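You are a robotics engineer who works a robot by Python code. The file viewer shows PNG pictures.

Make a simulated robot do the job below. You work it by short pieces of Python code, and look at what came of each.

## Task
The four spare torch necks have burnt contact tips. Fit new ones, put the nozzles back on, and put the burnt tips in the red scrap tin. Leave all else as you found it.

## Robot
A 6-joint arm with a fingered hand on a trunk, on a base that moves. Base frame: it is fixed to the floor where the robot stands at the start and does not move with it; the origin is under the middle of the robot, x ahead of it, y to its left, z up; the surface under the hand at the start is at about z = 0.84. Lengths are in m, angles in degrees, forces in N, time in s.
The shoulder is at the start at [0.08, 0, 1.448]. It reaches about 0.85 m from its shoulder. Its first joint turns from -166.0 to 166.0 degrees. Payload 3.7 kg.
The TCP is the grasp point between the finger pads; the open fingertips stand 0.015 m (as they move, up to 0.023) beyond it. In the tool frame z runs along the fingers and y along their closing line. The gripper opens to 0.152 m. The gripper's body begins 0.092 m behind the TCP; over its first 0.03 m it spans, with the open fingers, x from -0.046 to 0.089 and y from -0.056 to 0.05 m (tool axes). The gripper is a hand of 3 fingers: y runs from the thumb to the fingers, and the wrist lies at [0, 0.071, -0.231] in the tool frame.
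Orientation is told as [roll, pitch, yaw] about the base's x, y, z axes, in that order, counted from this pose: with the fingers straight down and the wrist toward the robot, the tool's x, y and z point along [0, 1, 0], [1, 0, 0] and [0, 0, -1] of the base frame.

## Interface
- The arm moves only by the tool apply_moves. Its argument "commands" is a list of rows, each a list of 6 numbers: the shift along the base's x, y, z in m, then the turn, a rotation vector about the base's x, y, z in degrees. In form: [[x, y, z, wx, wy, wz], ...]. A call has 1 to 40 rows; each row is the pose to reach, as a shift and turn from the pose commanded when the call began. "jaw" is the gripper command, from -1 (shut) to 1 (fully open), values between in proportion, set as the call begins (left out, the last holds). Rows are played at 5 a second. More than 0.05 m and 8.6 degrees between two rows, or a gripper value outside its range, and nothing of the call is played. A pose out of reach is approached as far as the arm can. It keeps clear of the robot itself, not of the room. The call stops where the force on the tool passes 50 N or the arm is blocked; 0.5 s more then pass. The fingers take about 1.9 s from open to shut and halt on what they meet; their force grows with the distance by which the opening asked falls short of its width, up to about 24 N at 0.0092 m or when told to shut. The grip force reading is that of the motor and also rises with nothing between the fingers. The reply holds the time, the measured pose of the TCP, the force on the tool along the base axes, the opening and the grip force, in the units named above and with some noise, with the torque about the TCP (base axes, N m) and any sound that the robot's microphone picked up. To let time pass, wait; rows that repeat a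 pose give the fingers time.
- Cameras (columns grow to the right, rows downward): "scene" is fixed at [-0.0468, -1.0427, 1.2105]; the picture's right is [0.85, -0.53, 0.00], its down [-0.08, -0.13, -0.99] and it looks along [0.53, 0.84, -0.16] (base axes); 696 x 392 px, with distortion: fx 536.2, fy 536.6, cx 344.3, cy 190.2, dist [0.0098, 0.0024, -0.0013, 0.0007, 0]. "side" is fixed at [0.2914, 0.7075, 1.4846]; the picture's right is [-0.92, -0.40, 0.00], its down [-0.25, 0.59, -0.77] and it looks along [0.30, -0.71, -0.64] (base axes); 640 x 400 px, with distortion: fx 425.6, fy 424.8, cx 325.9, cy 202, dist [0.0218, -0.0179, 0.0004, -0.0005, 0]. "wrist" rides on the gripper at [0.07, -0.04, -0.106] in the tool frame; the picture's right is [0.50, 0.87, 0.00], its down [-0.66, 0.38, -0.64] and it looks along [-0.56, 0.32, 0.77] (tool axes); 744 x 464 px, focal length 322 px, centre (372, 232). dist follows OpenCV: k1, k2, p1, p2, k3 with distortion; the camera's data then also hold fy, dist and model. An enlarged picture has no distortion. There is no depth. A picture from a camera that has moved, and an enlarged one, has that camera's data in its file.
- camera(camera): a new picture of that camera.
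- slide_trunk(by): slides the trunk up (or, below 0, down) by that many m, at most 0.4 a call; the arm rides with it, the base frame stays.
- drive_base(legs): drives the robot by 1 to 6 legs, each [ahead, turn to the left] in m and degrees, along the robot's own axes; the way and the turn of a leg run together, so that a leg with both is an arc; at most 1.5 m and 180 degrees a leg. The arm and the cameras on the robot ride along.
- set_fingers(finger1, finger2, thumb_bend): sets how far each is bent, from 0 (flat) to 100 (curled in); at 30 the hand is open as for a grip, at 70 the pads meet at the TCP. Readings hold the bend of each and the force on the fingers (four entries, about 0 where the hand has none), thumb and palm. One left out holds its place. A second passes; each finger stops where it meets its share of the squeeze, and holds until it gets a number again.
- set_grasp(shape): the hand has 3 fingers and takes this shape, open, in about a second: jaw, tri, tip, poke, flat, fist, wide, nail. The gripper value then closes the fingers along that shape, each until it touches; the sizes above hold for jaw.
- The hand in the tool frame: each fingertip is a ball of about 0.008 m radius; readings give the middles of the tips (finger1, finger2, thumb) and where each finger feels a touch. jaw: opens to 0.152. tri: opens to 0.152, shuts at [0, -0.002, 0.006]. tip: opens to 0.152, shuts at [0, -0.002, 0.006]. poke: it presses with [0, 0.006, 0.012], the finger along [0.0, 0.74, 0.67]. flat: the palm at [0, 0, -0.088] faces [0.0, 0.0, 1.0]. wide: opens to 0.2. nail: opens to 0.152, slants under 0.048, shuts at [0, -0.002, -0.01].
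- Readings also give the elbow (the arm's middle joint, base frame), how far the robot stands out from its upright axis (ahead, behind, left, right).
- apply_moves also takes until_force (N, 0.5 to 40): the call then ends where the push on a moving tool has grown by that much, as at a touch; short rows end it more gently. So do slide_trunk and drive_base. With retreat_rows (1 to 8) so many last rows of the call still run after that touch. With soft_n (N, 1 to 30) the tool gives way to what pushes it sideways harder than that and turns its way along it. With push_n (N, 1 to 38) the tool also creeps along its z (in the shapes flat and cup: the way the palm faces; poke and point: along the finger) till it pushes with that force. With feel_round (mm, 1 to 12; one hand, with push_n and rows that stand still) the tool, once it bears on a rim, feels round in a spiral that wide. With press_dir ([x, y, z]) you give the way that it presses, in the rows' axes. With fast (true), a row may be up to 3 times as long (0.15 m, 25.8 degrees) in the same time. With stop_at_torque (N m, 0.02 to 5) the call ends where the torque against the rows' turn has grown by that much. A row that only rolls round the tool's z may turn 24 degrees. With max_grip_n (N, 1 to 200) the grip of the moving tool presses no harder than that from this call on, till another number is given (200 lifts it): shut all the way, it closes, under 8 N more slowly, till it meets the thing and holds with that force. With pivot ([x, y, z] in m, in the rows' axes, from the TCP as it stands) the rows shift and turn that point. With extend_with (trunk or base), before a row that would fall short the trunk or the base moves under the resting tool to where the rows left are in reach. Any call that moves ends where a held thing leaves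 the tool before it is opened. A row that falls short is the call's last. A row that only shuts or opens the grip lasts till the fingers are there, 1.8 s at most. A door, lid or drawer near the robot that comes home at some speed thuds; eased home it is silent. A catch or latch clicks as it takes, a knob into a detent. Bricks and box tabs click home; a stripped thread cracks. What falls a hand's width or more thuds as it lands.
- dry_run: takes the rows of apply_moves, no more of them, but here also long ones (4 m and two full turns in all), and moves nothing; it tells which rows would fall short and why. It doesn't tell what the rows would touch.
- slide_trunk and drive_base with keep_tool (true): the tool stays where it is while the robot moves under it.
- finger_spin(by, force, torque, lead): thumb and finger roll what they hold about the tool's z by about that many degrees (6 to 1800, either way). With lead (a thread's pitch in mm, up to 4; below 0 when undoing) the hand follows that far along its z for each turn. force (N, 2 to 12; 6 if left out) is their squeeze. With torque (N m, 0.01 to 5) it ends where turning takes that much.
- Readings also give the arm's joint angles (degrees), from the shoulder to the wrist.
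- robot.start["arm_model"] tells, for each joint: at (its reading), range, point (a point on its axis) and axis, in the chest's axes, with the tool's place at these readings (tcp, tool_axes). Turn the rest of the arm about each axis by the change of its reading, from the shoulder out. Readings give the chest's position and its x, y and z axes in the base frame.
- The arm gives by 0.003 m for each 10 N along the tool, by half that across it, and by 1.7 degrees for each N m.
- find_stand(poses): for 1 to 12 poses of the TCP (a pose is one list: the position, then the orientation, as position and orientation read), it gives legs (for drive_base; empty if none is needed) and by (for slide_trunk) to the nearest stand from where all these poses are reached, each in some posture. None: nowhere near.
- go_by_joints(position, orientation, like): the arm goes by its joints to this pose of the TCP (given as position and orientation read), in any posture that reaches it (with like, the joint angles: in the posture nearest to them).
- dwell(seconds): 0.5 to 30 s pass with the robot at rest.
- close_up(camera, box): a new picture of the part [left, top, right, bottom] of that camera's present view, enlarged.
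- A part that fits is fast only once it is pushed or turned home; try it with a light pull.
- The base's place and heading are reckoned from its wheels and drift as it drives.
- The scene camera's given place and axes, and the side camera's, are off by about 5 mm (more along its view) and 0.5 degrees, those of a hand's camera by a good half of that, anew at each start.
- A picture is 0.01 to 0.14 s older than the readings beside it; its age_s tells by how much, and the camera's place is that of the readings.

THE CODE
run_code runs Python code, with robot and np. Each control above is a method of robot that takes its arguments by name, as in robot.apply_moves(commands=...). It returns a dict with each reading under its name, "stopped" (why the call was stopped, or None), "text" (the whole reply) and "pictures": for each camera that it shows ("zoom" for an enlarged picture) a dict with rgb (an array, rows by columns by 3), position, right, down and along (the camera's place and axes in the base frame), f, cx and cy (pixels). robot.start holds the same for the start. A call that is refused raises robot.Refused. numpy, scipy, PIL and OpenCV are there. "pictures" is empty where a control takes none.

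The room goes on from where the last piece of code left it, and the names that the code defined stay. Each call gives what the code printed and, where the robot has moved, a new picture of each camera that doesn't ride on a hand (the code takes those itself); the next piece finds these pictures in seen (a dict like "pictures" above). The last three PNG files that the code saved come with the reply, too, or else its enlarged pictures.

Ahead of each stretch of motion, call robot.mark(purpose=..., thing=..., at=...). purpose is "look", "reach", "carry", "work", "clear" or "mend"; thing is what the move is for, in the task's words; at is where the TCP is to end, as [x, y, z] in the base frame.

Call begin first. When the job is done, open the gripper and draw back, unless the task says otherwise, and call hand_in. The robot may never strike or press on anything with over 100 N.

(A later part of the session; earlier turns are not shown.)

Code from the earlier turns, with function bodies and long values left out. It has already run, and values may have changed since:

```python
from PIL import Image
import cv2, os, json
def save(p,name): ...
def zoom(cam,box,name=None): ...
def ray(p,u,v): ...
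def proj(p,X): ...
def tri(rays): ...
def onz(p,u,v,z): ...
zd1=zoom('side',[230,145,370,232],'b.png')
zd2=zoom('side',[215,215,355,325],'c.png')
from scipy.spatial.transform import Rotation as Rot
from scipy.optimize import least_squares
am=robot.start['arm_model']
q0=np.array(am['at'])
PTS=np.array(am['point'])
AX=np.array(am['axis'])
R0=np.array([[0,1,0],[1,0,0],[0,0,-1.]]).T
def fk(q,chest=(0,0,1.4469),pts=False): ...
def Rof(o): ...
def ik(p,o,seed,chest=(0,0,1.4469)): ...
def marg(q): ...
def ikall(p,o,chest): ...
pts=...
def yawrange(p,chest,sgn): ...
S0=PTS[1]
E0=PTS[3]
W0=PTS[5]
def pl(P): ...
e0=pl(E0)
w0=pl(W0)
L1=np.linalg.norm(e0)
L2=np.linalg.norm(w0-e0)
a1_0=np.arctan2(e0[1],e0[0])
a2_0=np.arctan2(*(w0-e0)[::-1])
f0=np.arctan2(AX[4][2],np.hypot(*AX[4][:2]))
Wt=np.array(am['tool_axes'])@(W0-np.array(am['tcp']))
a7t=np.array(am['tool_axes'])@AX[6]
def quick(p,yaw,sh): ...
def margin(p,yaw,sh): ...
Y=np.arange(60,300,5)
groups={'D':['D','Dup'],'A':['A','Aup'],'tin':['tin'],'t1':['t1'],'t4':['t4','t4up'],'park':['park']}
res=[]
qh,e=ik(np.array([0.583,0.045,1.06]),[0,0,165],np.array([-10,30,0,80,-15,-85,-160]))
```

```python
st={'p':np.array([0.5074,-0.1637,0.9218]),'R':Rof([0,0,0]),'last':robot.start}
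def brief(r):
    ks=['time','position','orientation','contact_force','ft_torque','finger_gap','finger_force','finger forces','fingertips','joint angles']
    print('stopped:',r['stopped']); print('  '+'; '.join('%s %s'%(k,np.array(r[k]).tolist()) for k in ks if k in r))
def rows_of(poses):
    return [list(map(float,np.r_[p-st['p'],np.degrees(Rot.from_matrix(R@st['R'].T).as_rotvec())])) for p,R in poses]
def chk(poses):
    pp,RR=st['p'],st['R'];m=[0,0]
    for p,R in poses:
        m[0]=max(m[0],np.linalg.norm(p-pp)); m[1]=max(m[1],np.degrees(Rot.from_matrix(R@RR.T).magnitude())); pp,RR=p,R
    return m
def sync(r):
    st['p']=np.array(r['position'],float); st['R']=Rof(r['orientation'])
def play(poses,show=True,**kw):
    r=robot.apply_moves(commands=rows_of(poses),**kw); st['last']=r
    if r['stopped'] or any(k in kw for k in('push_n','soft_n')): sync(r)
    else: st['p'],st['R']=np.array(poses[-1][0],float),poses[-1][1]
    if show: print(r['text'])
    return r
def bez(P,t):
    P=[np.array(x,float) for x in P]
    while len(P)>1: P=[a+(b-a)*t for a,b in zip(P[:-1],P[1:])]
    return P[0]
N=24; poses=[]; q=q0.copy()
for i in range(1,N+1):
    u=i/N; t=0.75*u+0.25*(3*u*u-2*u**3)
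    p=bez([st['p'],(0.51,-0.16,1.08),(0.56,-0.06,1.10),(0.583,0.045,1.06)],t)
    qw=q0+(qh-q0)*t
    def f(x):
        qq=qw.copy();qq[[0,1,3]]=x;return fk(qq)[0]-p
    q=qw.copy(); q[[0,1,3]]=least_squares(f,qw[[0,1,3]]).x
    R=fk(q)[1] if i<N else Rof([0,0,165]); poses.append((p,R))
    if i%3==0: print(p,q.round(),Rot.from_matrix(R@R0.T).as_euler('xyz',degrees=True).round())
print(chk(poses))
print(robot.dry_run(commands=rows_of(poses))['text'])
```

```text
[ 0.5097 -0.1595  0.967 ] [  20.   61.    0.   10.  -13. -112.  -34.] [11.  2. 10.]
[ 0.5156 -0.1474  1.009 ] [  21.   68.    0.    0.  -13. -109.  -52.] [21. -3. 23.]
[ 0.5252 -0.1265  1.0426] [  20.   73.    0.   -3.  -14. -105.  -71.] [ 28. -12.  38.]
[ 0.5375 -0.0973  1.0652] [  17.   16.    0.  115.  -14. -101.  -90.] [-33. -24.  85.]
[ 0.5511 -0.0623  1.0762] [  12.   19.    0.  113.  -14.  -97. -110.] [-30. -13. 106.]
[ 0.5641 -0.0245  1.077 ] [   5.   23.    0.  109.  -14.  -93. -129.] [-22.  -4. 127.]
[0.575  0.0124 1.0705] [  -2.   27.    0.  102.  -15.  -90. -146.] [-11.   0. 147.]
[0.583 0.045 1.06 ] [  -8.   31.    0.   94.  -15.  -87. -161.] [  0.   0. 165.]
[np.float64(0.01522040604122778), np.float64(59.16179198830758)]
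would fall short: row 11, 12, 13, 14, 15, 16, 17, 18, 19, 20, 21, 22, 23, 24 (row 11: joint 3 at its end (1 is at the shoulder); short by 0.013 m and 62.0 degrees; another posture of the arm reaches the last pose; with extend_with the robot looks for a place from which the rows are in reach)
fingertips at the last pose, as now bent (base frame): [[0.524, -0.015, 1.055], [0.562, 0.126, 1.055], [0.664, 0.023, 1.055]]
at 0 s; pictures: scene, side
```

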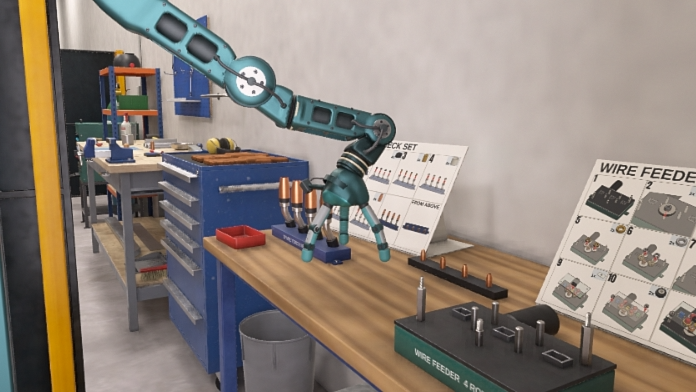

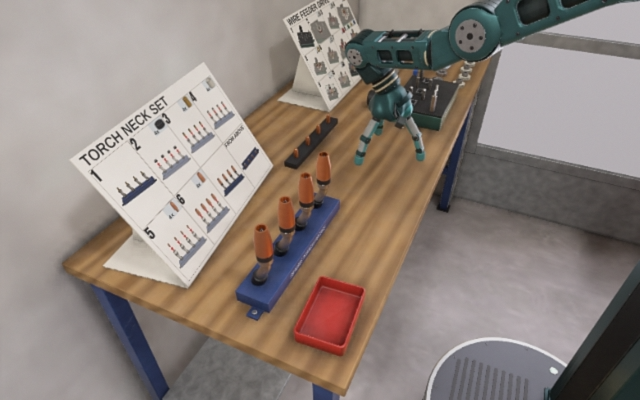

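```python
N=24; poses=[]
for i in range(1,N+1):
    u=i/N; t=0.75*u+0.25*(3*u*u-2*u**3)
    q=q0+(qh-q0)*t; q[1]+=11*np.sin(np.pi*t); q[0]+=4*np.sin(np.pi*t)
    p,R=fk(q)
    if i==N: p,R=np.array([0.583,0.045,1.06]),Rof([0,0,165])
    poses.append((p,R))
    tips=np.array([p+R@np.array(x) for x in [[0.073,0.042,0.006],[-0.073,0.042,0.006],[0,-0.084,0.006]]])
    if i%2==0: print(p,q.round(),Rot.from_matrix(R@R0.T).as_euler('xyz',degrees=True).round(),tips[:,2].min().round(3))
print(chk(poses))
print(robot.dry_run(commands=rows_of(poses))['text'])
```

```text
[ 0.5487 -0.1547  0.9453] [  17.   49.    0.   33.  -13. -113.  -29.] [ 3. -7.  9.] 0.929
[ 0.5887 -0.1415  0.9752] [  16.   50.    0.   38.  -13. -111.  -40.] [  4. -14.  20.] 0.948
[ 0.6233 -0.1242  1.0089] [  15.   51.    0.   44.  -13. -109.  -52.] [  2. -21.  33.] 0.973
[ 0.6488 -0.1029  1.042 ] [  13.   52.    0.   50.  -13. -106.  -64.] [ -2. -26.  49.] 1.0
[ 0.6632 -0.0786  1.0695] [  11.   51.    0.   55.  -14. -104.  -77.] [ -7. -28.  66.] 1.025
[ 0.6669 -0.0529  1.0878] [   9.   50.    0.   62.  -14. -101.  -90.] [-12. -26.  84.] 1.045
[ 0.6612 -0.0278  1.0956] [   6.   48.    0.   68.  -14.  -98. -104.] [-15. -22. 101.] 1.058
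[ 0.6487 -0.0052  1.0941] [   3.   45.    0.   74.  -14.  -96. -117.] [-16. -17. 116.] 1.064
[0.6321 0.0136 1.0865] [   0.   42.    0.   79.  -14.  -93. -129.] [-13. -12. 130.] 1.064
[0.6142 0.028  1.0764] [  -3.   38.    0.   85.  -14.  -91. -141.] [-10.  -7. 143.] 1.061
[0.5972 0.0382 1.0669] [  -6.   34.    0.   90.  -15.  -89. -151.] [ -5.  -3. 155.] 1.057
[0.583 0.045 1.06 ] [  -8.   31.    0.   94.  -15.  -87. -161.] [  0.   0. 165.] 1.054
[np.float64(0.0260964963165032), np.float64(8.186819424763883)]
every row is in reach
fingertips at the last pose, as now bent (base frame): [[0.524, -0.015, 1.055], [0.562, 0.126, 1.055], [0.664, 0.023, 1.055]]
at 0 s; pictures: scene, side
```

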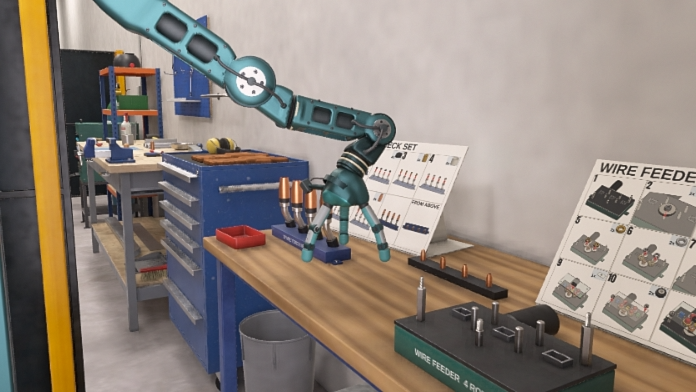

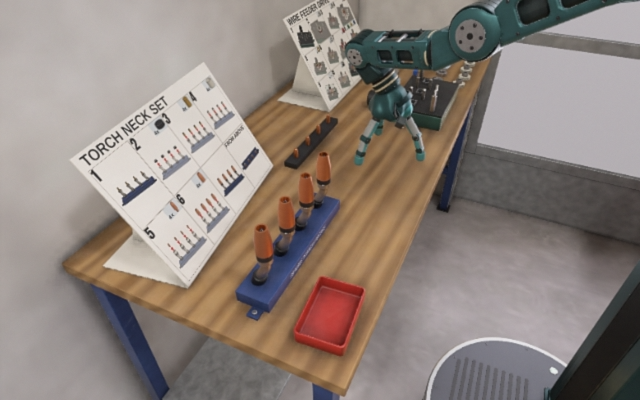

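```python
def J(gap): return float(np.clip(gap/0.076-1,-1,1))
robot.mark(purpose='reach',thing='nozzle of the first torch neck',at=[0.583,0.045,1.06])
r=robot.set_grasp(shape='tip'); print(r['text'])
r=play(poses,jaw=J(0.056))
w=robot.camera(camera='wrist')['pictures']['wrist']; save(w,'a.png'); w_pre=w; r_pre=r
```

```text
time: 0.9
position: [0.5074, -0.1633, 0.9215]
orientation: [0.0, 0.0, 0.1]
contact_force: [-0.3, 0.7, -0.1]
ft_torque: [0.02, -0.04, -0.04]
finger_gap: 0.152
finger_force: 0.0
shape: tip
bend: [30.0, 30.0, 30.0]
finger forces: [0.0, 0.0, 0.1, 0.0, 0.0, 0.0]
fingertips: [[0.0734, 0.0415, 0.0061], [-0.0729, 0.0419, 0.0061], [-0.0005, -0.0834, 0.0059]]
joint angles: [18.3, 48.1, 0.0, 29.1, -12.9, -115.2, -19.7]
elbow: [0.3457, -0.0873, 1.2461]
trunk travel left (down, up): [-0.808, 0.032]
robot x, y, heading: [-0.0018, -0.0022, 0.0]
stands out: [0.637, 0.268, 0.304, 0.304]
chest position: [-0.0008, -0.0006, 1.4469]
chest axes: [[1.0, 0.0, -0.0001], [0.0, 1.0, 0.0001], [0.0001, -0.0001, 1.0]]
time: 6.2
position: [0.5842, 0.0438, 1.0608]
orientation: [0.0, 0.0, 165.0]
contact_force: [0.2, 0.4, 0.7]
ft_torque: [0.01, -0.03, 0.0]
finger_gap: 0.0565
finger_force: 0.1
shape: tip
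bend: [55.0, 55.0, 55.0]
finger forces: [0.1, 0.0, 0.0, 0.0, 0.0, 0.1]
fingertips: [[0.0316, 0.0182, 0.0056], [-0.0327, 0.0176, 0.0061], [-0.0003, -0.0368, 0.0052]]
joint angles: [-8.2, 30.7, 0.0, 93.9, -14.6, -87.2, -161.1]
elbow: [0.2817, 0.0283, 1.1737]
joints allow a turn about the tool's z of: [70.0, -10.0]
trunk travel left (down, up): [-0.808, 0.032]
robot x, y, heading: [-0.0018, -0.0022, 0.0]
stands out: [0.66, 0.268, 0.304, 0.304]
chest position: [-0.0011, -0.0003, 1.4469]
chest axes: [[1.0, 0.0, 0.0001], [0.0, 1.0, -0.0001], [-0.0001, 0.0001, 1.0]]
at 6 s; pictures: scene, side, a.png
```

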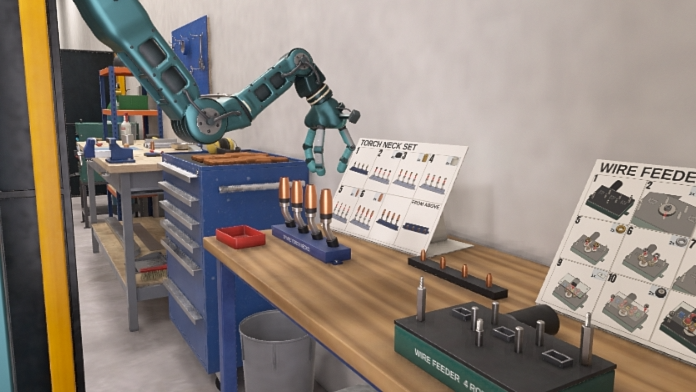

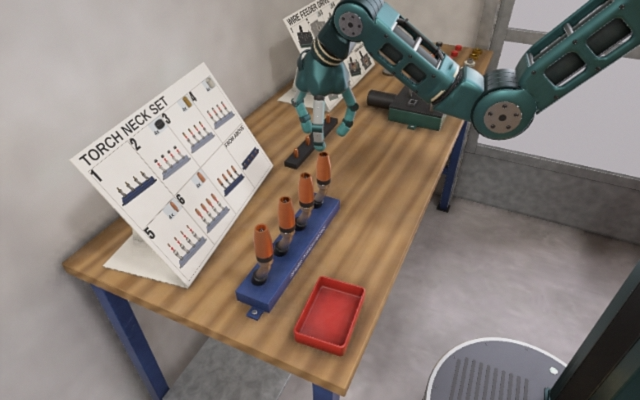

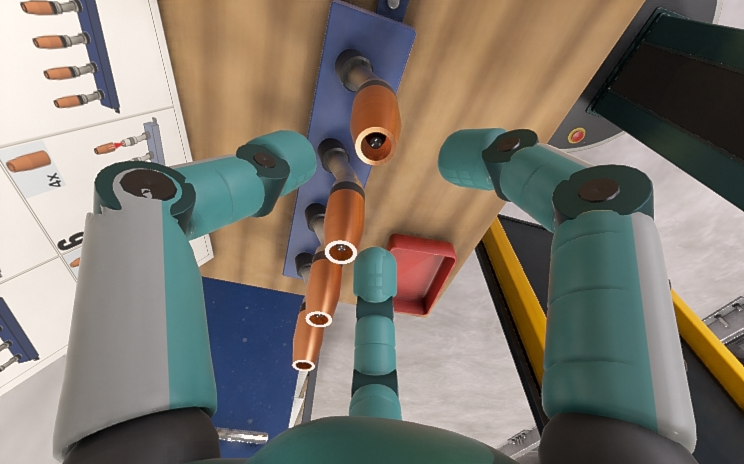

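```python
w1a=zoom('wrist',[290,40,460,180],'a.png'); w1b=zoom('wrist',[260,220,400,390],'b.png'); zs4=zoom('scene',[255,170,371,250],'c.png')
sd1=zoom('side',[250,60,400,170]); sc1=zoom('scene',[280,100,396,190])
print({k:v for k,v in w1a.items() if k!='rgb'})
```

```text
{'position': array([ 0.6062, -0.0334,  1.1677]), 'right': array([-0.9661, -0.2583,  0.0023]), 'down': array([-0.1962,  0.7392,  0.6443]), 'along': array([-0.1681,  0.622 , -0.7648]), 'f': 1069.0, 'cx': 362.1, 'cy': 636.3, 'age_s': 0.05}
at 6 s; pictures: a.png, b.png, c.png
```

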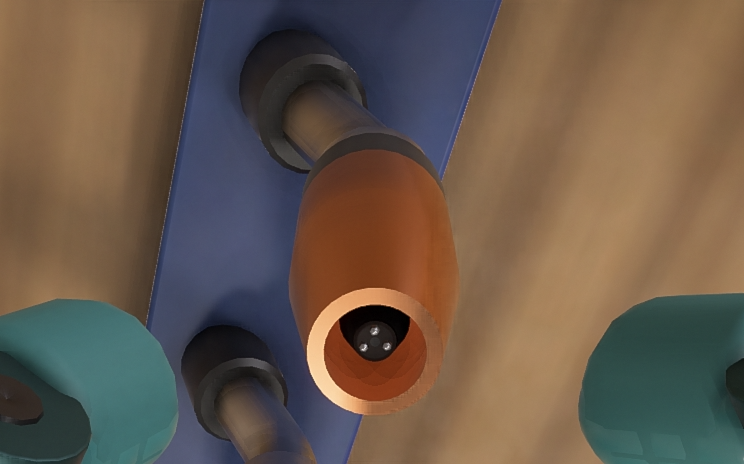

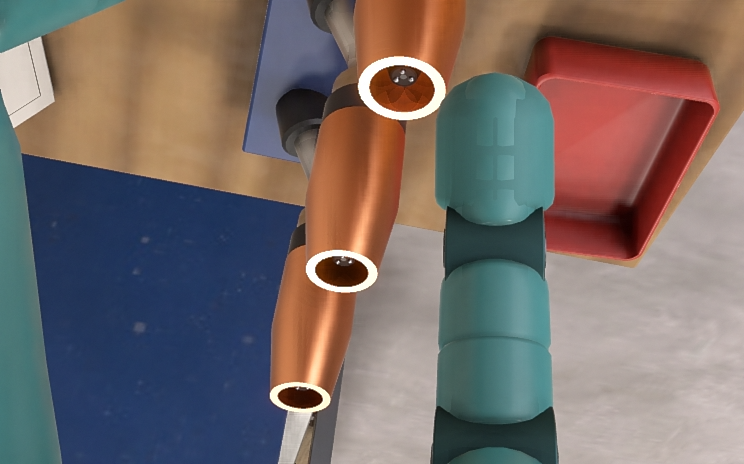

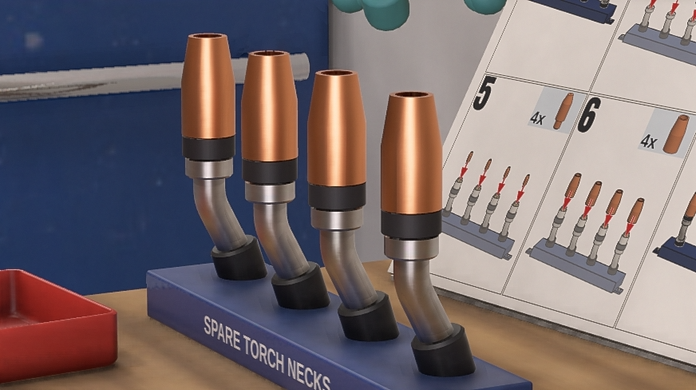

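```python
obs={'D':[(zs4,411,94),(zd1,426,42),(w1a,375,351.5)],'C':[(zs4,336.5,72.5),(zd1,344,137),(w1b,402,88)],'B':[(zs4,269,53),(zd1,251,248),(w1b,342,270.5)],'A':[(zs4,207,35),(zd2,233.5,46),(w1b,300,397)]}
for n,o in obs.items():
    print(n,tri([ray(*x) for x in o]),tri([ray(*x) for x in o[:2]])[0],onz(*o[2],1.0115))
robot.mark(purpose='reach',thing='nozzle of the first torch neck (stand from which the new tips are in reach too)',at=[0.583,0.045,1.06])
r=robot.drive_base(legs=[[0.217,-50]],keep_tool=True); print(r['text']); st['last']=r
w=robot.camera(camera='wrist')['pictures']['wrist']; save(w,'a.png')
```

```text
D (array([0.584, 0.04 , 1.01 ]), [0.0025656659171833696, 0.001762815420598421, 0.0021681232262289124]) [0.5838 0.0431 1.0111] [0.5849 0.037  1.0115]
C (array([0.5865, 0.1203, 1.01  ]), [0.0026050113459004914, 0.001262248393956429, 0.0021569506156990533]) [0.5862 0.1229 1.0115] [0.5873 0.116  1.0115]
B (array([0.5887, 0.2008, 1.01  ]), [0.0027940102044425215, 0.0012607039991735462, 0.0022156792470998774]) [0.5881 0.2028 1.0116] [0.5897 0.1949 1.0115]
A (array([0.5909, 0.2816, 1.0102]), [0.0029686677942510837, 0.0015058416622377982, 0.0023946539251881497]) [0.5899 0.2832 1.0119] [0.5923 0.2743 1.0115]
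time: 13.8
position: [0.5801, 0.051, 1.0606]
orientation: [0.2, 0.0, 165.7]
contact_force: [0.1, 0.0, -0.3]
ft_torque: [-0.02, 0.02, -0.03]
finger_gap: 0.0565
finger_force: 0.0
shape: tip
bend: [55.0, 55.0, 55.0]
finger forces: [0.0, 0.1, 0.0, 0.1, 0.0, 0.0]
fingertips: [[0.0316, 0.0182, 0.0056], [-0.0327, 0.0176, 0.0061], [-0.0003, -0.0368, 0.0052]]
joint angles: [-88.0, 17.4, 0.0, 117.2, -32.3, -105.3, -144.1]
elbow: [0.3449, -0.0649, 1.1334]
trunk travel left (down, up): [-0.808, 0.032]
robot x, y, heading: [0.1896, -0.0894, -49.5]
stands out: [0.268, 0.268, 0.439, 0.304]
chest position: [0.1885, -0.0863, 1.4473]
chest axes: [[0.6495, -0.7603, 0.0], [0.7603, 0.6495, -0.0001], [0.0001, 0.0001, 1.0]]
at 14 s; pictures: scene, side, a.png
```

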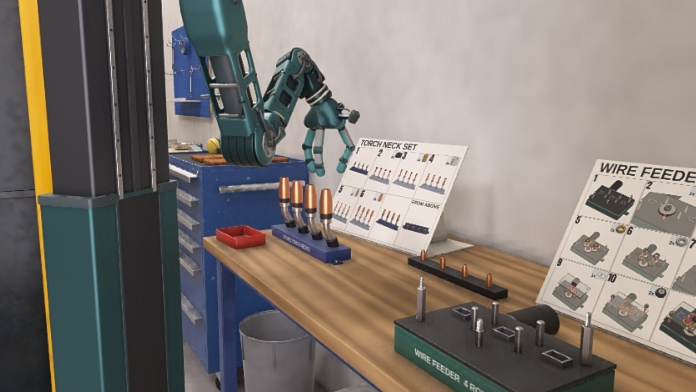

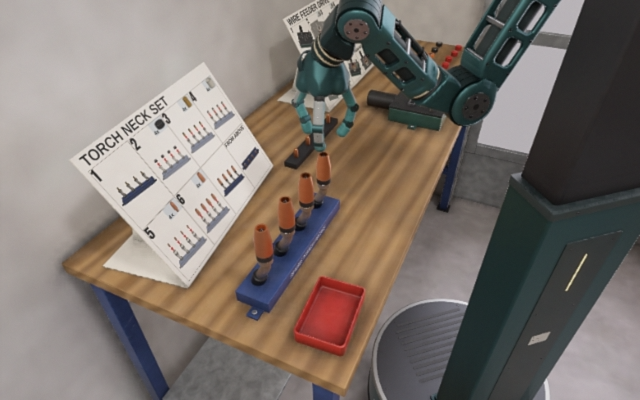

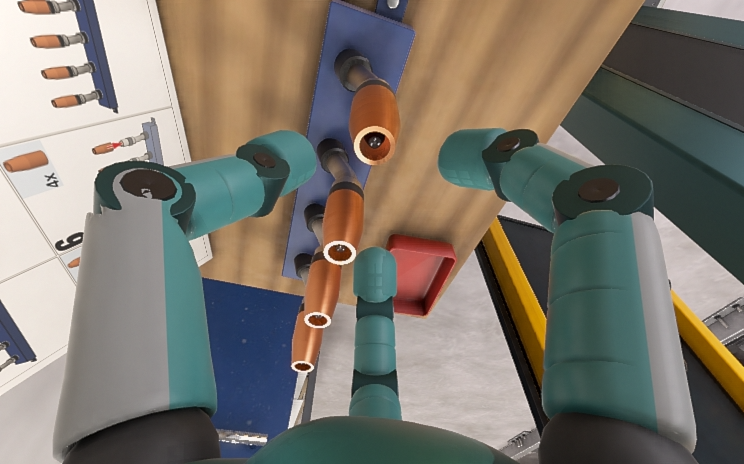

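```python
w2a=zoom('wrist',[290,40,460,180]); w2b=zoom('wrist',[260,220,400,390]); r_post=st['last']; sync(r_post)
def line(p,R=None,n=None,step=0.02,rstep=7.5,p0=None,R00=None,ease=True):
    p0=st['p'] if p0 is None else np.array(p0,float); Ra=st['R'] if R00 is None else R00
    p=np.array(p,float); R=Ra if R is None else R
    rv=Rot.from_matrix(R@Ra.T).as_rotvec()
    if n is None: n=int(max(1,np.ceil(np.linalg.norm(p-p0)/step),np.ceil(np.degrees(np.linalg.norm(rv))/rstep)))
    out=[]
    for i in range(1,n+1):
        u=i/n; t=0.5*u+0.5*(3*u*u-2*u**3) if ease else u
        out.append((p0+(p-p0)*t,Rot.from_rotvec(rv*t).as_matrix()@Ra))
    return out
robot.mark(purpose='reach',thing='nozzle of the first torch neck',at=[0.580,0.048,0.977])
r=play(line([0.580,0.048,0.977],Rof([0,0,165.7]),step=0.014))
w3=robot.camera(camera='wrist')['pictures']['wrist']; save(w3,'a.png'); r3=r
zoom('scene',[270,150,386,250],'b.png'); zoom('side',[270,120,380,210],'c.png')
```

```text
time: 15.4
position: [0.5788, 0.0461, 0.9767]
orientation: [0.2, -0.1, 165.7]
contact_force: [0.1, 0.7, 0.6]
ft_torque: [-0.03, -0.04, 0.03]
finger_gap: 0.0565
finger_force: 0.1
shape: tip
bend: [55.0, 55.0, 55.0]
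finger forces: [0.1, 0.0, 0.1, 0.1, 0.0, 0.0]
fingertips: [[0.0316, 0.0182, 0.0056], [-0.0327, 0.0176, 0.0061], [-0.0003, -0.0368, 0.0052]]
joint angles: [-87.7, 10.3, 0.0, 107.0, -30.8, -90.4, -135.3]
elbow: [0.317, -0.0867, 1.1185]
joints allow a turn about the tool's z of: [40.0, -30.0]
trunk travel left (down, up): [-0.808, 0.032]
robot x, y, heading: [0.1896, -0.0893, -49.4]
stands out: [0.268, 0.268, 0.436, 0.304]
chest position: [0.1884, -0.0863, 1.4473]
chest axes: [[0.6502, -0.7598, 0.0], [0.7598, 0.6502, -0.0001], [0.0001, 0.0001, 1.0]]
at 15 s; pictures: scene, side, a.png, b.png, c.png
```

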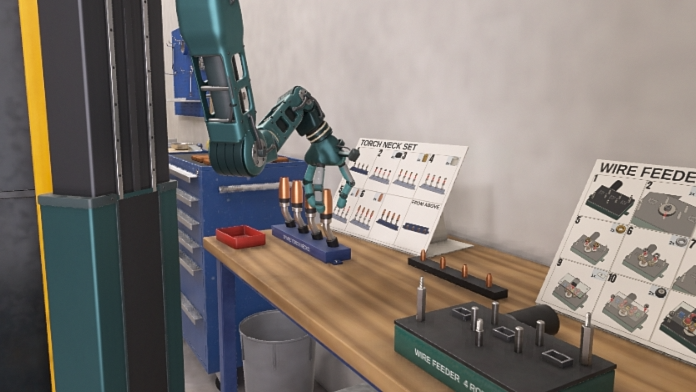

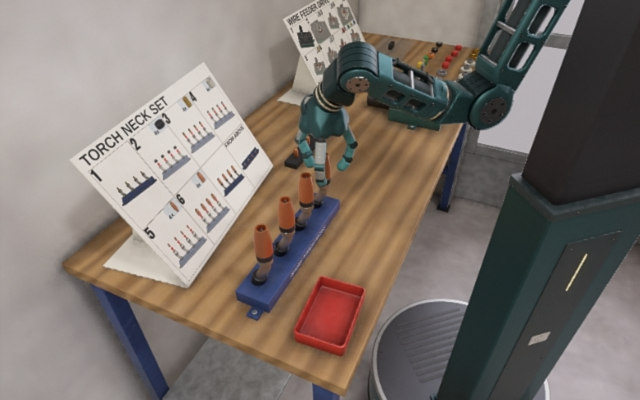

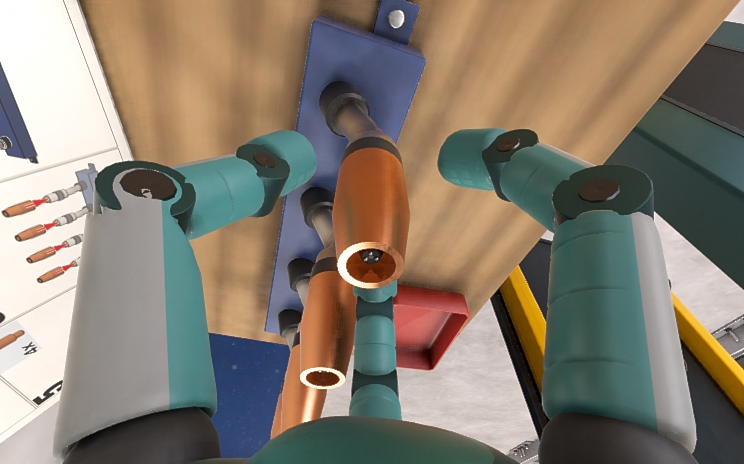

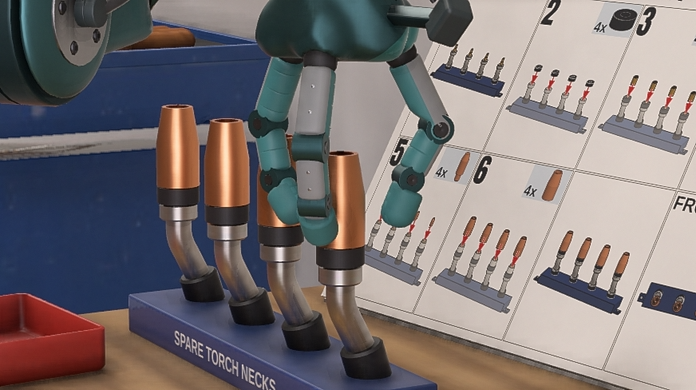

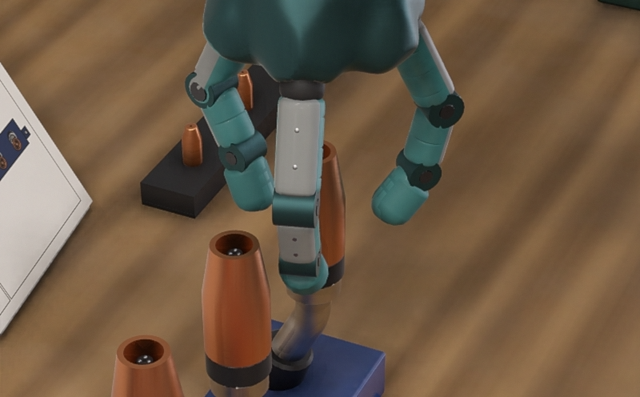

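```python
from scipy.ndimage import map_coordinates, gaussian_filter
def projN(p,X):
    d=np.array(X)-np.array(p['position']); z=d@np.array(p['along'])
    return np.stack([p['cx']+p['f']*(d@np.array(p['right']))/z,p['cy']+p['f']*(d@np.array(p['down']))/z],-1)
def circ(c,r,th): return np.array(c)+r*np.stack([np.cos(th),np.sin(th),0*th],-1)
def edgepts(p,c,r,win,th=None):
    th=np.linspace(0,2*np.pi,72,endpoint=False) if th is None else th
    im=gaussian_filter(p['rgb'].astype(float),(1,1,0)); uv=projN(p,circ(c,r,th)); tg=projN(p,circ(c,r,th+0.01))-uv
    n=np.stack([tg[:,1],-tg[:,0]],-1); n/=np.linalg.norm(n,axis=1)[:,None]
    s=np.arange(-win,win+.01,0.25); P=uv[:,None]+n[:,None]*s[None,:,None]
    V=np.stack([map_coordinates(im[...,k],[P[...,1],P[...,0]],order=1,mode='nearest') for k in range(3)],-1)
    G=np.linalg.norm(np.gradient(V,axis=1),axis=-1); k=G.argmax(1)
    return P[np.arange(len(th)),k],G.max(1)
def fitcirc(p,uv,z,r,wins=(7,4,3),th=None,draw=None):
    c=onz(p,*uv,z)
    for win in wins:
        E,g=edgepts(p,c,r,win,th); Q=np.array([onz(p,*e,z) for e in E])[:,:2]
        s=least_squares(lambda x:(np.linalg.norm(Q-x[:2],axis=1)-x[2])*1000,[c[0],c[1],r],loss='cauchy',f_scale=0.1,x_scale=1e-3)
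        c=np.r_[s.x[:2],z]; r=s.x[2]
    if draw:
        im=p['rgb'].copy()
        for u,v in projN(p,circ(c,r,np.linspace(0,6.28,60))): cv2.circle(im,(int(round(u)),int(round(v))),1,(0,255,0),-1)
        Image.fromarray(im).save(draw)
    return c,r,float(np.median(np.abs(s.fun)))
w3a=zoom('wrist',[290,120,460,300],'b.png'); w3b=zoom('wrist',[260,340,390,420])
c2=fitcirc(w2a,(371,354),1.0115,0.0105,draw='a.png'); print(c2)
uv=projN(w3a,onz(w3,371,265,1.0115)); 
c3=fitcirc(w3a,uv,1.0115,0.0105,draw='b.png'); print(c3)
X=tri([ray(w2a,*projN(w2a,c2[0])),ray(w3a,*projN(w3a,c3[0]))]); print(X)
for z in (1.005,1.008,1.0115):
    print(z,fitcirc(w2a,projN(w2a,c2[0]),z,c2[1]),fitcirc(w3a,projN(w3a,c3[0]),z,c3[1]))
```

```text
(array([0.5816, 0.0445, 1.0115]), np.float64(0.010706219543519673), 0.023779666135769623)
(array([0.5829, 0.0414, 1.0115]), np.float64(0.010623358005064178), 0.019399770525084514)
(array([0.581 , 0.0472, 1.0056]), [0.00023964960963452787, 0.00023964960963461694])
1.005 (array([0.5807, 0.0474, 1.005 ]), np.float64(0.011152119772427325), 0.024008779357329382) (array([0.5811, 0.0478, 1.005 ]), np.float64(0.011581272136461412), 0.033969842372381064)
1.008 (array([0.5811, 0.0461, 1.008 ]), np.float64(0.010945387636550159), 0.023142443771578813) (array([0.582 , 0.0449, 1.008 ]), np.float64(0.011138860060737528), 0.01967356897362993)
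1.0115 (array([0.5816, 0.0445, 1.0115]), np.float64(0.010706774124863672), 0.022404305969471287) (array([0.5829, 0.0414, 1.0115]), np.float64(0.010626126559486514), 0.02792697454956014)
at 15 s; pictures: a.png, b.png
```

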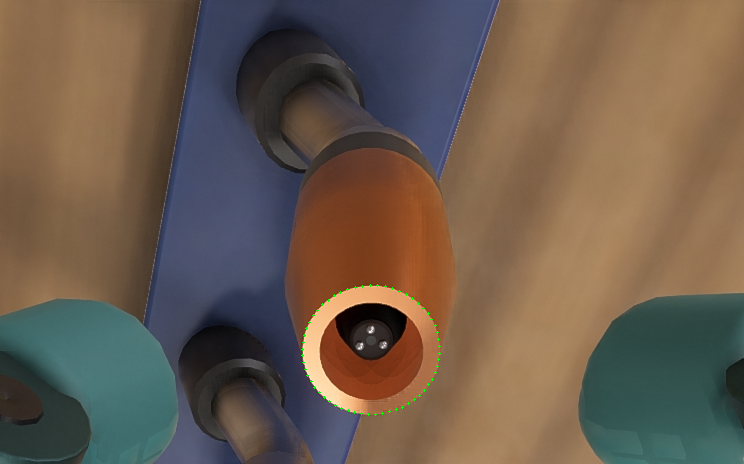

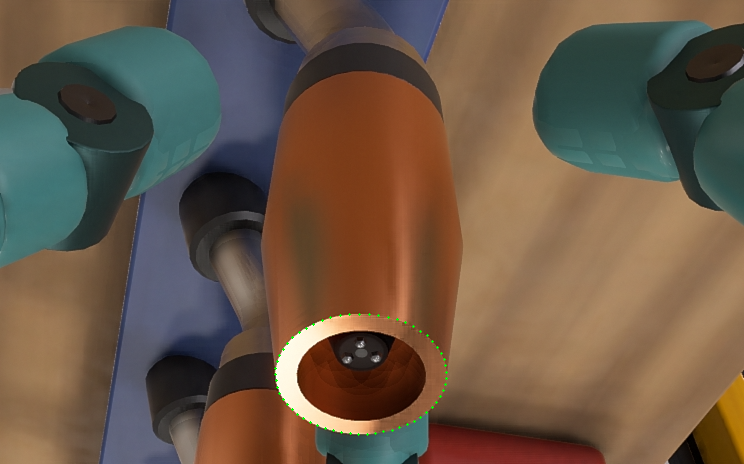

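```python
robot.mark(purpose='reach',thing='nozzle of the first torch neck',at=[0.5815,0.048,0.977])
p=st['p']+np.array([0.0017,0.0003,0])
r=play([(p,st['R'])]*4,jaw=-1)
w4a=zoom('wrist',[290,120,460,300],'a.png'); r4=r
print(fitcirc(w4a,projN(w4a,c3[0]),1.009,0.011,wins=(14,7,4,3)))
```

```text
time: 16.7
position: [0.5811, 0.0487, 0.9774]
orientation: [0.2, 0.0, 165.7]
contact_force: [0.1, 0.3, 0.5]
mean force: [0.14, -0.45, 0.02]
ft_torque: [0.0, 0.0, -0.02]
finger_gap: 0.0277
finger_force: 0.0
shape: tip
bend: [62.0, 63.0, 62.0]
finger forces: [1.1, 0.2, 0.1, 0.0, 0.8, 0.1]
fingertips: [[0.0205, 0.0109, 0.0067], [-0.0193, 0.0104, 0.0053], [-0.0003, -0.0228, 0.0058]]
touch: [[0.0143, 0.0082, 0.0073], -, [-0.0006, -0.0153, 0.0053]]
joint angles: [-87.6, 10.6, 0.0, 106.6, -30.8, -90.3, -135.2]
elbow: [0.3207, -0.0867, 1.1197]
joints allow a turn about the tool's z of: [40.0, -30.0]
trunk travel left (down, up): [-0.808, 0.032]
robot x, y, heading: [0.1896, -0.0893, -49.4]
stands out: [0.268, 0.268, 0.438, 0.304]
chest position: [0.1884, -0.0864, 1.4473]
chest axes: [[0.6502, -0.7598, 0.0], [0.7598, 0.6502, -0.0001], [0.0001, 0.0, 1.0]]
(array([0.5829, 0.0437, 1.009 ]), np.float64(0.010903798630960833), 0.029463042114413057)
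at 17 s; pictures: scene, side, a.png
```

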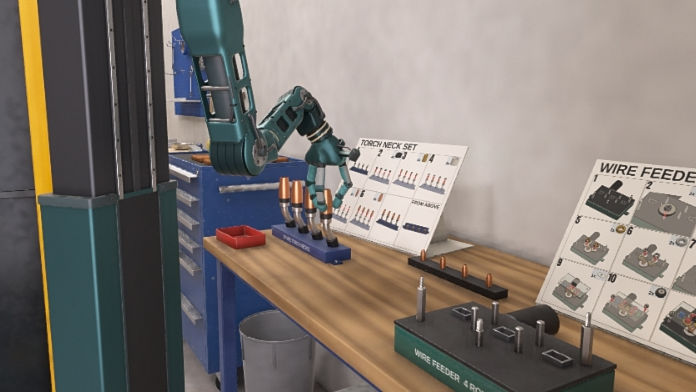

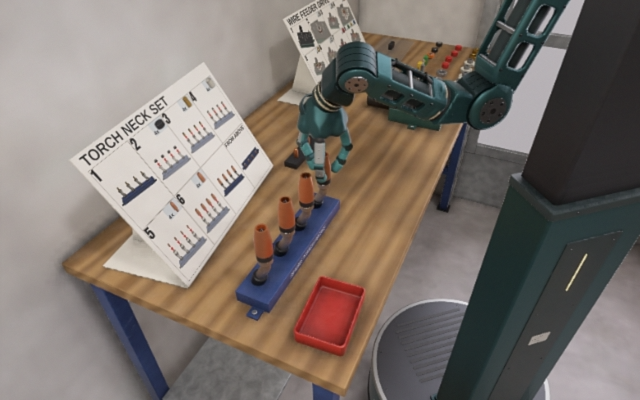

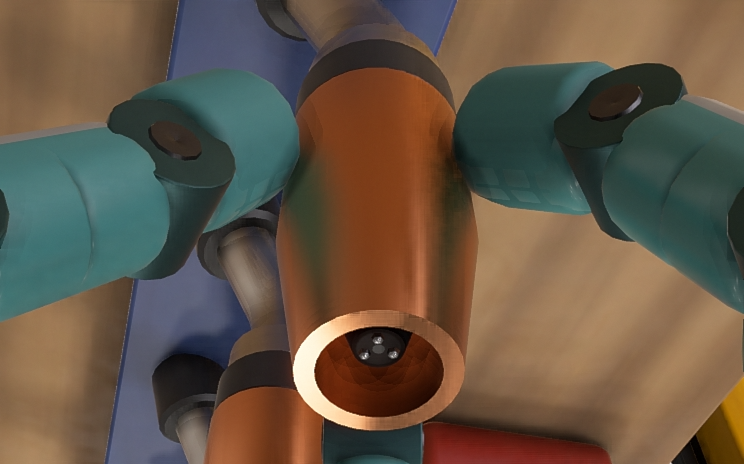

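```python
r=robot.dwell(seconds=0.6); print(r['text']); r4=r
w4a=zoom('wrist',[290,120,460,300],'a.png')
print(fitcirc(w4a,projN(w4a,c3[0]),1.009,0.011,wins=(14,7,4,3)))
```

```text
time: 17.3
position: [0.5809, 0.0486, 0.977]
orientation: [0.2, 0.0, 165.7]
contact_force: [-0.7, 1.2, 0.2]
mean force: [-0.07, 0.17, 0.29]
ft_torque: [-0.02, -0.01, -0.01]
finger_gap: 0.0259
finger_force: 16.5
shape: tip
bend: [64.0, 65.0, 63.0]
finger forces: [14.7, 13.9, 0.0, 0.0, 14.4, 0.0]
fingertips: [[0.0175, 0.0101, 0.0059], [-0.0155, 0.0091, 0.0061], [0.0002, -0.0215, 0.0058]]
touch: [[0.0132, 0.0085, 0.006], [-0.012, 0.007, 0.0063], [-0.0004, -0.0152, 0.0063]]
joint angles: [-87.6, 10.6, 0.0, 106.6, -30.8, -90.2, -135.2]
elbow: [0.3164, -0.0861, 1.1188]
trunk travel left (down, up): [-0.808, 0.032]
robot x, y, heading: [0.1896, -0.0893, -49.4]
stands out: [0.268, 0.268, 0.438, 0.304]
chest position: [0.1886, -0.0863, 1.4472]
chest axes: [[0.6502, -0.7598, 0.0], [0.7598, 0.6502, -0.0002], [0.0002, 0.0001, 1.0]]
(array([0.583 , 0.0438, 1.009 ]), np.float64(0.010908255714448008), 0.02879113422676015)
at 17 s; pictures: scene, side, a.png
```

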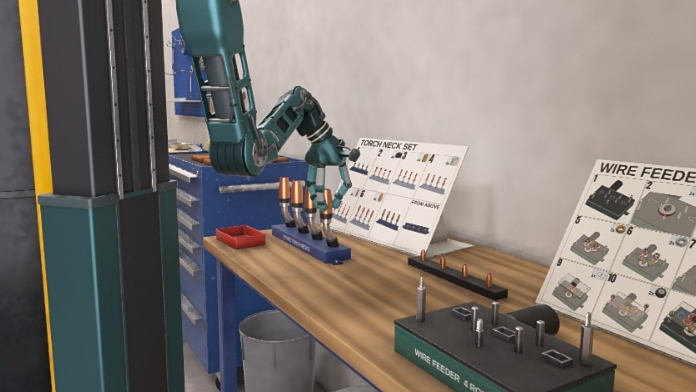

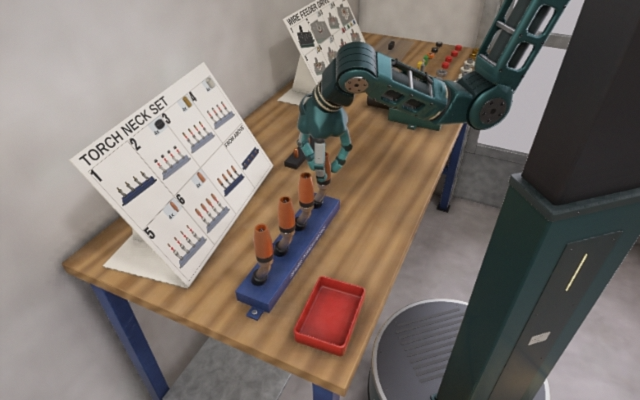

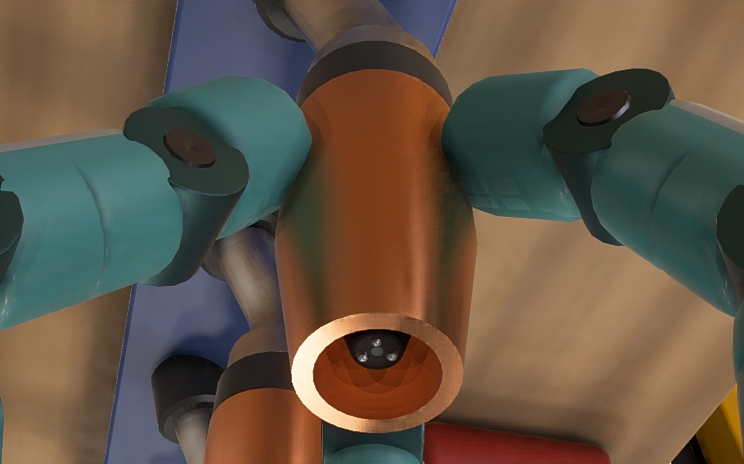

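```python
robot.mark(purpose='work',thing='nozzle of the first torch neck (pull off)',at=[0.581,0.0487,0.992])
r=play(line(st['p']+[0,0,0.015],n=6,ease=False),until_force=14)
w5a=zoom('wrist',[290,120,460,300],'a.png'); zoom('scene',[270,170,386,250],'b.png')
```

```text
time: 18.9
position: [0.5825, 0.0478, 0.9906]
orientation: [0.2, 0.0, 165.8]
contact_force: [0.7, 0.1, -1.5]
ft_torque: [0.03, 0.03, -0.03]
finger_gap: 0.0258
finger_force: 16.7
shape: tip
bend: [64.0, 65.0, 63.0]
finger forces: [15.9, 15.2, 0.1, 0.1, 14.9, 0.0]
fingertips: [[0.0175, 0.0101, 0.0059], [-0.0155, 0.0091, 0.0061], [0.0002, -0.0215, 0.0058]]
touch: [[0.0128, 0.0084, 0.006], [-0.0124, 0.0072, 0.0058], [0.0007, -0.0147, 0.0058]]
joint angles: [-87.5, 11.5, 0.0, 108.7, -30.7, -92.8, -136.9]
elbow: [0.3228, -0.0826, 1.1207]
joints allow a turn about the tool's z of: [40.0, -30.0]
trunk travel left (down, up): [-0.808, 0.032]
robot x, y, heading: [0.1896, -0.0893, -49.4]
stands out: [0.268, 0.268, 0.438, 0.304]
chest position: [0.1885, -0.0863, 1.4473]
chest axes: [[0.6501, -0.7598, 0.0], [0.7598, 0.6501, -0.0001], [0.0001, 0.0001, 1.0]]
heard: pop
at 19 s; pictures: scene, side, a.png, b.png
```

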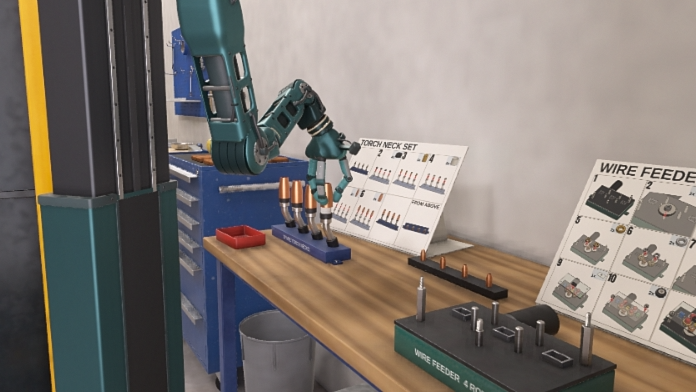

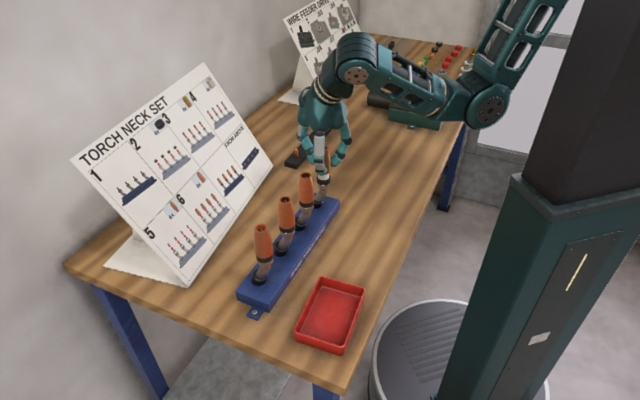

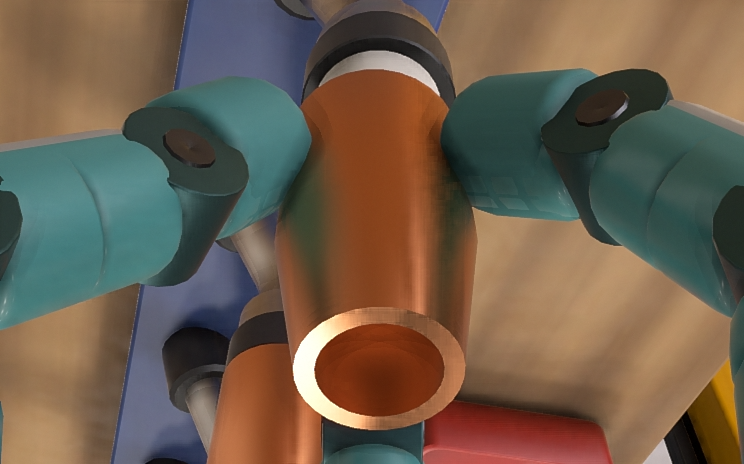

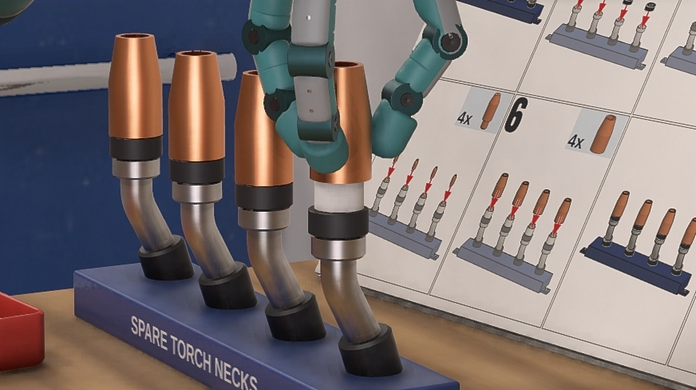

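```python
def yaw_of(R): return np.degrees(np.arctan2(R[1,1],R[0,1]))%360
def path(wps,yaw=None,rad=0.03,vmax=0.036,v0=0.010,v1=0.008,acc=0.009,rstep=7.0,R=None):
    P=[st['p'].copy()]+[np.array(w,float) for w in wps]
    D=[P[0]]
    for i in range(1,len(P)-1):
        a,b,c=P[i-1],P[i],P[i+1]; ra=rad[i-1] if hasattr(rad,'__len__') else rad
        l1,l2=np.linalg.norm(b-a),np.linalg.norm(c-b)
        r1=min(ra,l1*(0.95 if i==1 else .5)); r2=min(ra,l2*(0.95 if i==len(P)-2 else .5))
        s,e=b+(a-b)/l1*r1,b+(c-b)/l2*r2
        D+= [bez([s,b,e],t) for t in np.linspace(0,1,15)]
    D.append(P[-1]); D=np.array(D); S=np.r_[0,np.cumsum(np.linalg.norm(np.diff(D,axis=0),axis=1))]; L=S[-1]
    Rb=R if R is not None else (st['R'] if yaw is None else Rof([0,0,yaw]))
    rv=Rot.from_matrix(Rb@st['R'].T).as_rotvec(); ang=np.degrees(np.linalg.norm(rv))
    if ang>1: vmax=min(vmax,rstep/ang*L/1.5)
    ss=[0]
    while ss[-1]<L:
        s=ss[-1]; v=min(vmax,np.sqrt(v0**2+2*acc*s),np.sqrt(v1**2+2*acc*max(L-s-0.015,0)*0.7)); ss.append(s+v)
    ss=np.array(ss[1:]); ss*=L/ss[-1]
    out=[]
    for s in ss:
        u=s/L; t=3*u*u-2*u**3
        out.append((np.array([np.interp(s,S,D[:,k]) for k in range(3)]),Rot.from_rotvec(rv*t).as_matrix()@st['R']))
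    return out
SH=np.array([0.1885+0.08*0.650,-0.0863-0.08*0.760,1.4473])
def okpath(ps): 
    m=[margin(p,yaw_of(R),SH) for p,R in ps]; print('rows',len(ps),'min margin',round(min(m),1),'steps',np.round(chk(ps),3)); return min(m)
def short(r):
    keep=('time','position','orientation','contact_force','mean force','ft_torque','finger_gap','finger_force','finger forces','fingertips','heard','joints allow')
    drop=('shape','bend','joint angles','elbow','trunk travel','robot x','stands out','chest','touch:')
    print(' | '.join(l for l in r['text'].split('\n') if not l.startswith(drop)))
def go(poses,**kw):
    r=play(poses,show=False,**kw); short(r); return r
x0,y0=st['p'][:2]
ps=path([(x0,y0,1.062),(0.475,0.045,1.062),(0.475,0.045,0.878)],rad=[0.02,0.07])
okpath(ps); print(np.array([p for p,R in ps]))
print(robot.dry_run(commands=rows_of(ps))['text'])
```

```text
rows 14 min margin 3.6 steps [0.035 0.   ]
[[0.5817 0.0483 1.0018]
 [0.5817 0.0483 1.0182]
 [0.5817 0.0483 1.0419]
 [0.563  0.0477 1.062 ]
 [0.5277 0.0466 1.062 ]
 [0.4949 0.0456 1.0512]
 [0.478  0.0451 1.021 ]
 [0.475  0.045  0.9859]
 [0.475  0.045  0.9522]
 [0.475  0.045  0.9254]
 [0.475  0.045  0.9057]
 [0.475  0.045  0.8937]
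 [0.475  0.045  0.8858]
 [0.475  0.045  0.878 ]]
every row is in reach
fingertips at the last pose, as now bent (base frame): [[0.461, 0.029, 0.872], [0.47, 0.062, 0.872], [0.495, 0.039, 0.872]]
at 19 s; pictures: scene, side
```

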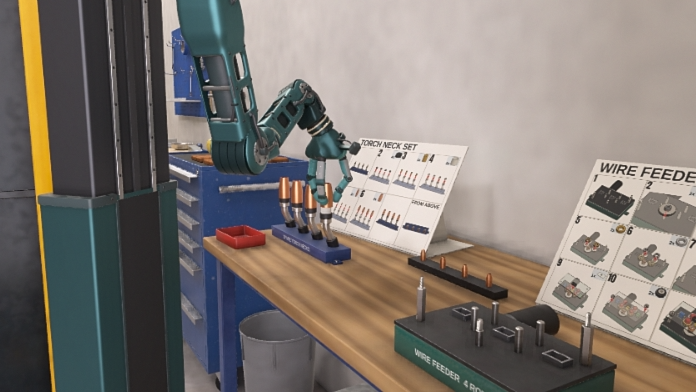

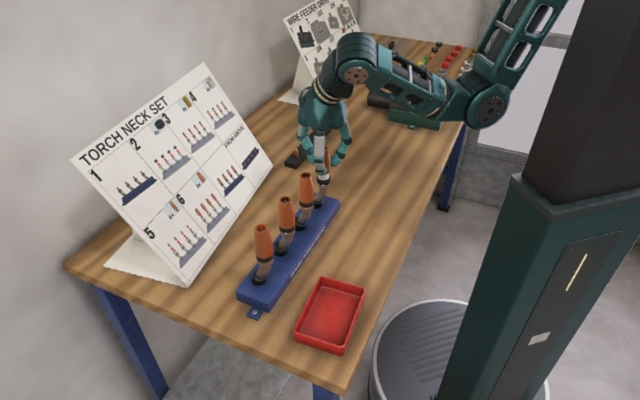

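```python
ps=path([(x0,y0,1.066),(0.475,0.045,1.056),(0.475,0.045,0.876)],rad=[0.018,0.07],vmax=0.03)
robot.mark(purpose='carry',thing='nozzle of the first torch neck (stand it on the bench)',at=[0.475,0.045,0.864])
r=go(ps)
r=go(line([0.475,0.045,0.856],n=8,ease=False),until_force=2.5)
zoom('scene',[240,170,356,290],'a.png'); zoom('side',[290,130,400,250],'b.png')
w=robot.camera(camera='wrist')['pictures']['wrist']; save(w,'c.png')
```

```text
time: 22.4 | position: [0.475, 0.0449, 0.8772] | orientation: [0.2, 0.0, 165.8] | contact_force: [-0.4, 0.5, -1.0] | ft_torque: [0.0, -0.01, 0.01] | finger_gap: 0.0258 | finger_force: 24.4 | finger forces: [21.7, 21.0, 0.1, 0.1, 21.5, 0.0] | fingertips: [[0.0175, 0.0101, 0.0059], [-0.0155, 0.0091, 0.0061], [-0.0004, -0.0192, 0.0052]] | joints allow a turn about the tool's z of: [50.0, -40.0]
time: 24.3 | position: [0.4755, 0.0436, 0.8639] | orientation: [0.2, 0.0, 165.8] | contact_force: [0.7, 0.0, 0.0] | ft_torque: [-0.01, 0.02, 0.0] | finger_gap: 0.0257 | finger_force: 23.7 | finger forces: [22.2, 21.1, 0.0, 0.0, 21.8, 0.0] | fingertips: [[0.0175, 0.0101, 0.0059], [-0.0155, 0.0091, 0.0061], [-0.0004, -0.0192, 0.0052]] | joints allow a turn about the tool's z of: [60.0, -40.0] | stopped in row 7: the force on the tool changed by as much as was asked; the commanded pose now lies on the row's line, as far along as the tool got
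at 24 s; pictures: scene, side, a.png, b.png, c.png
```

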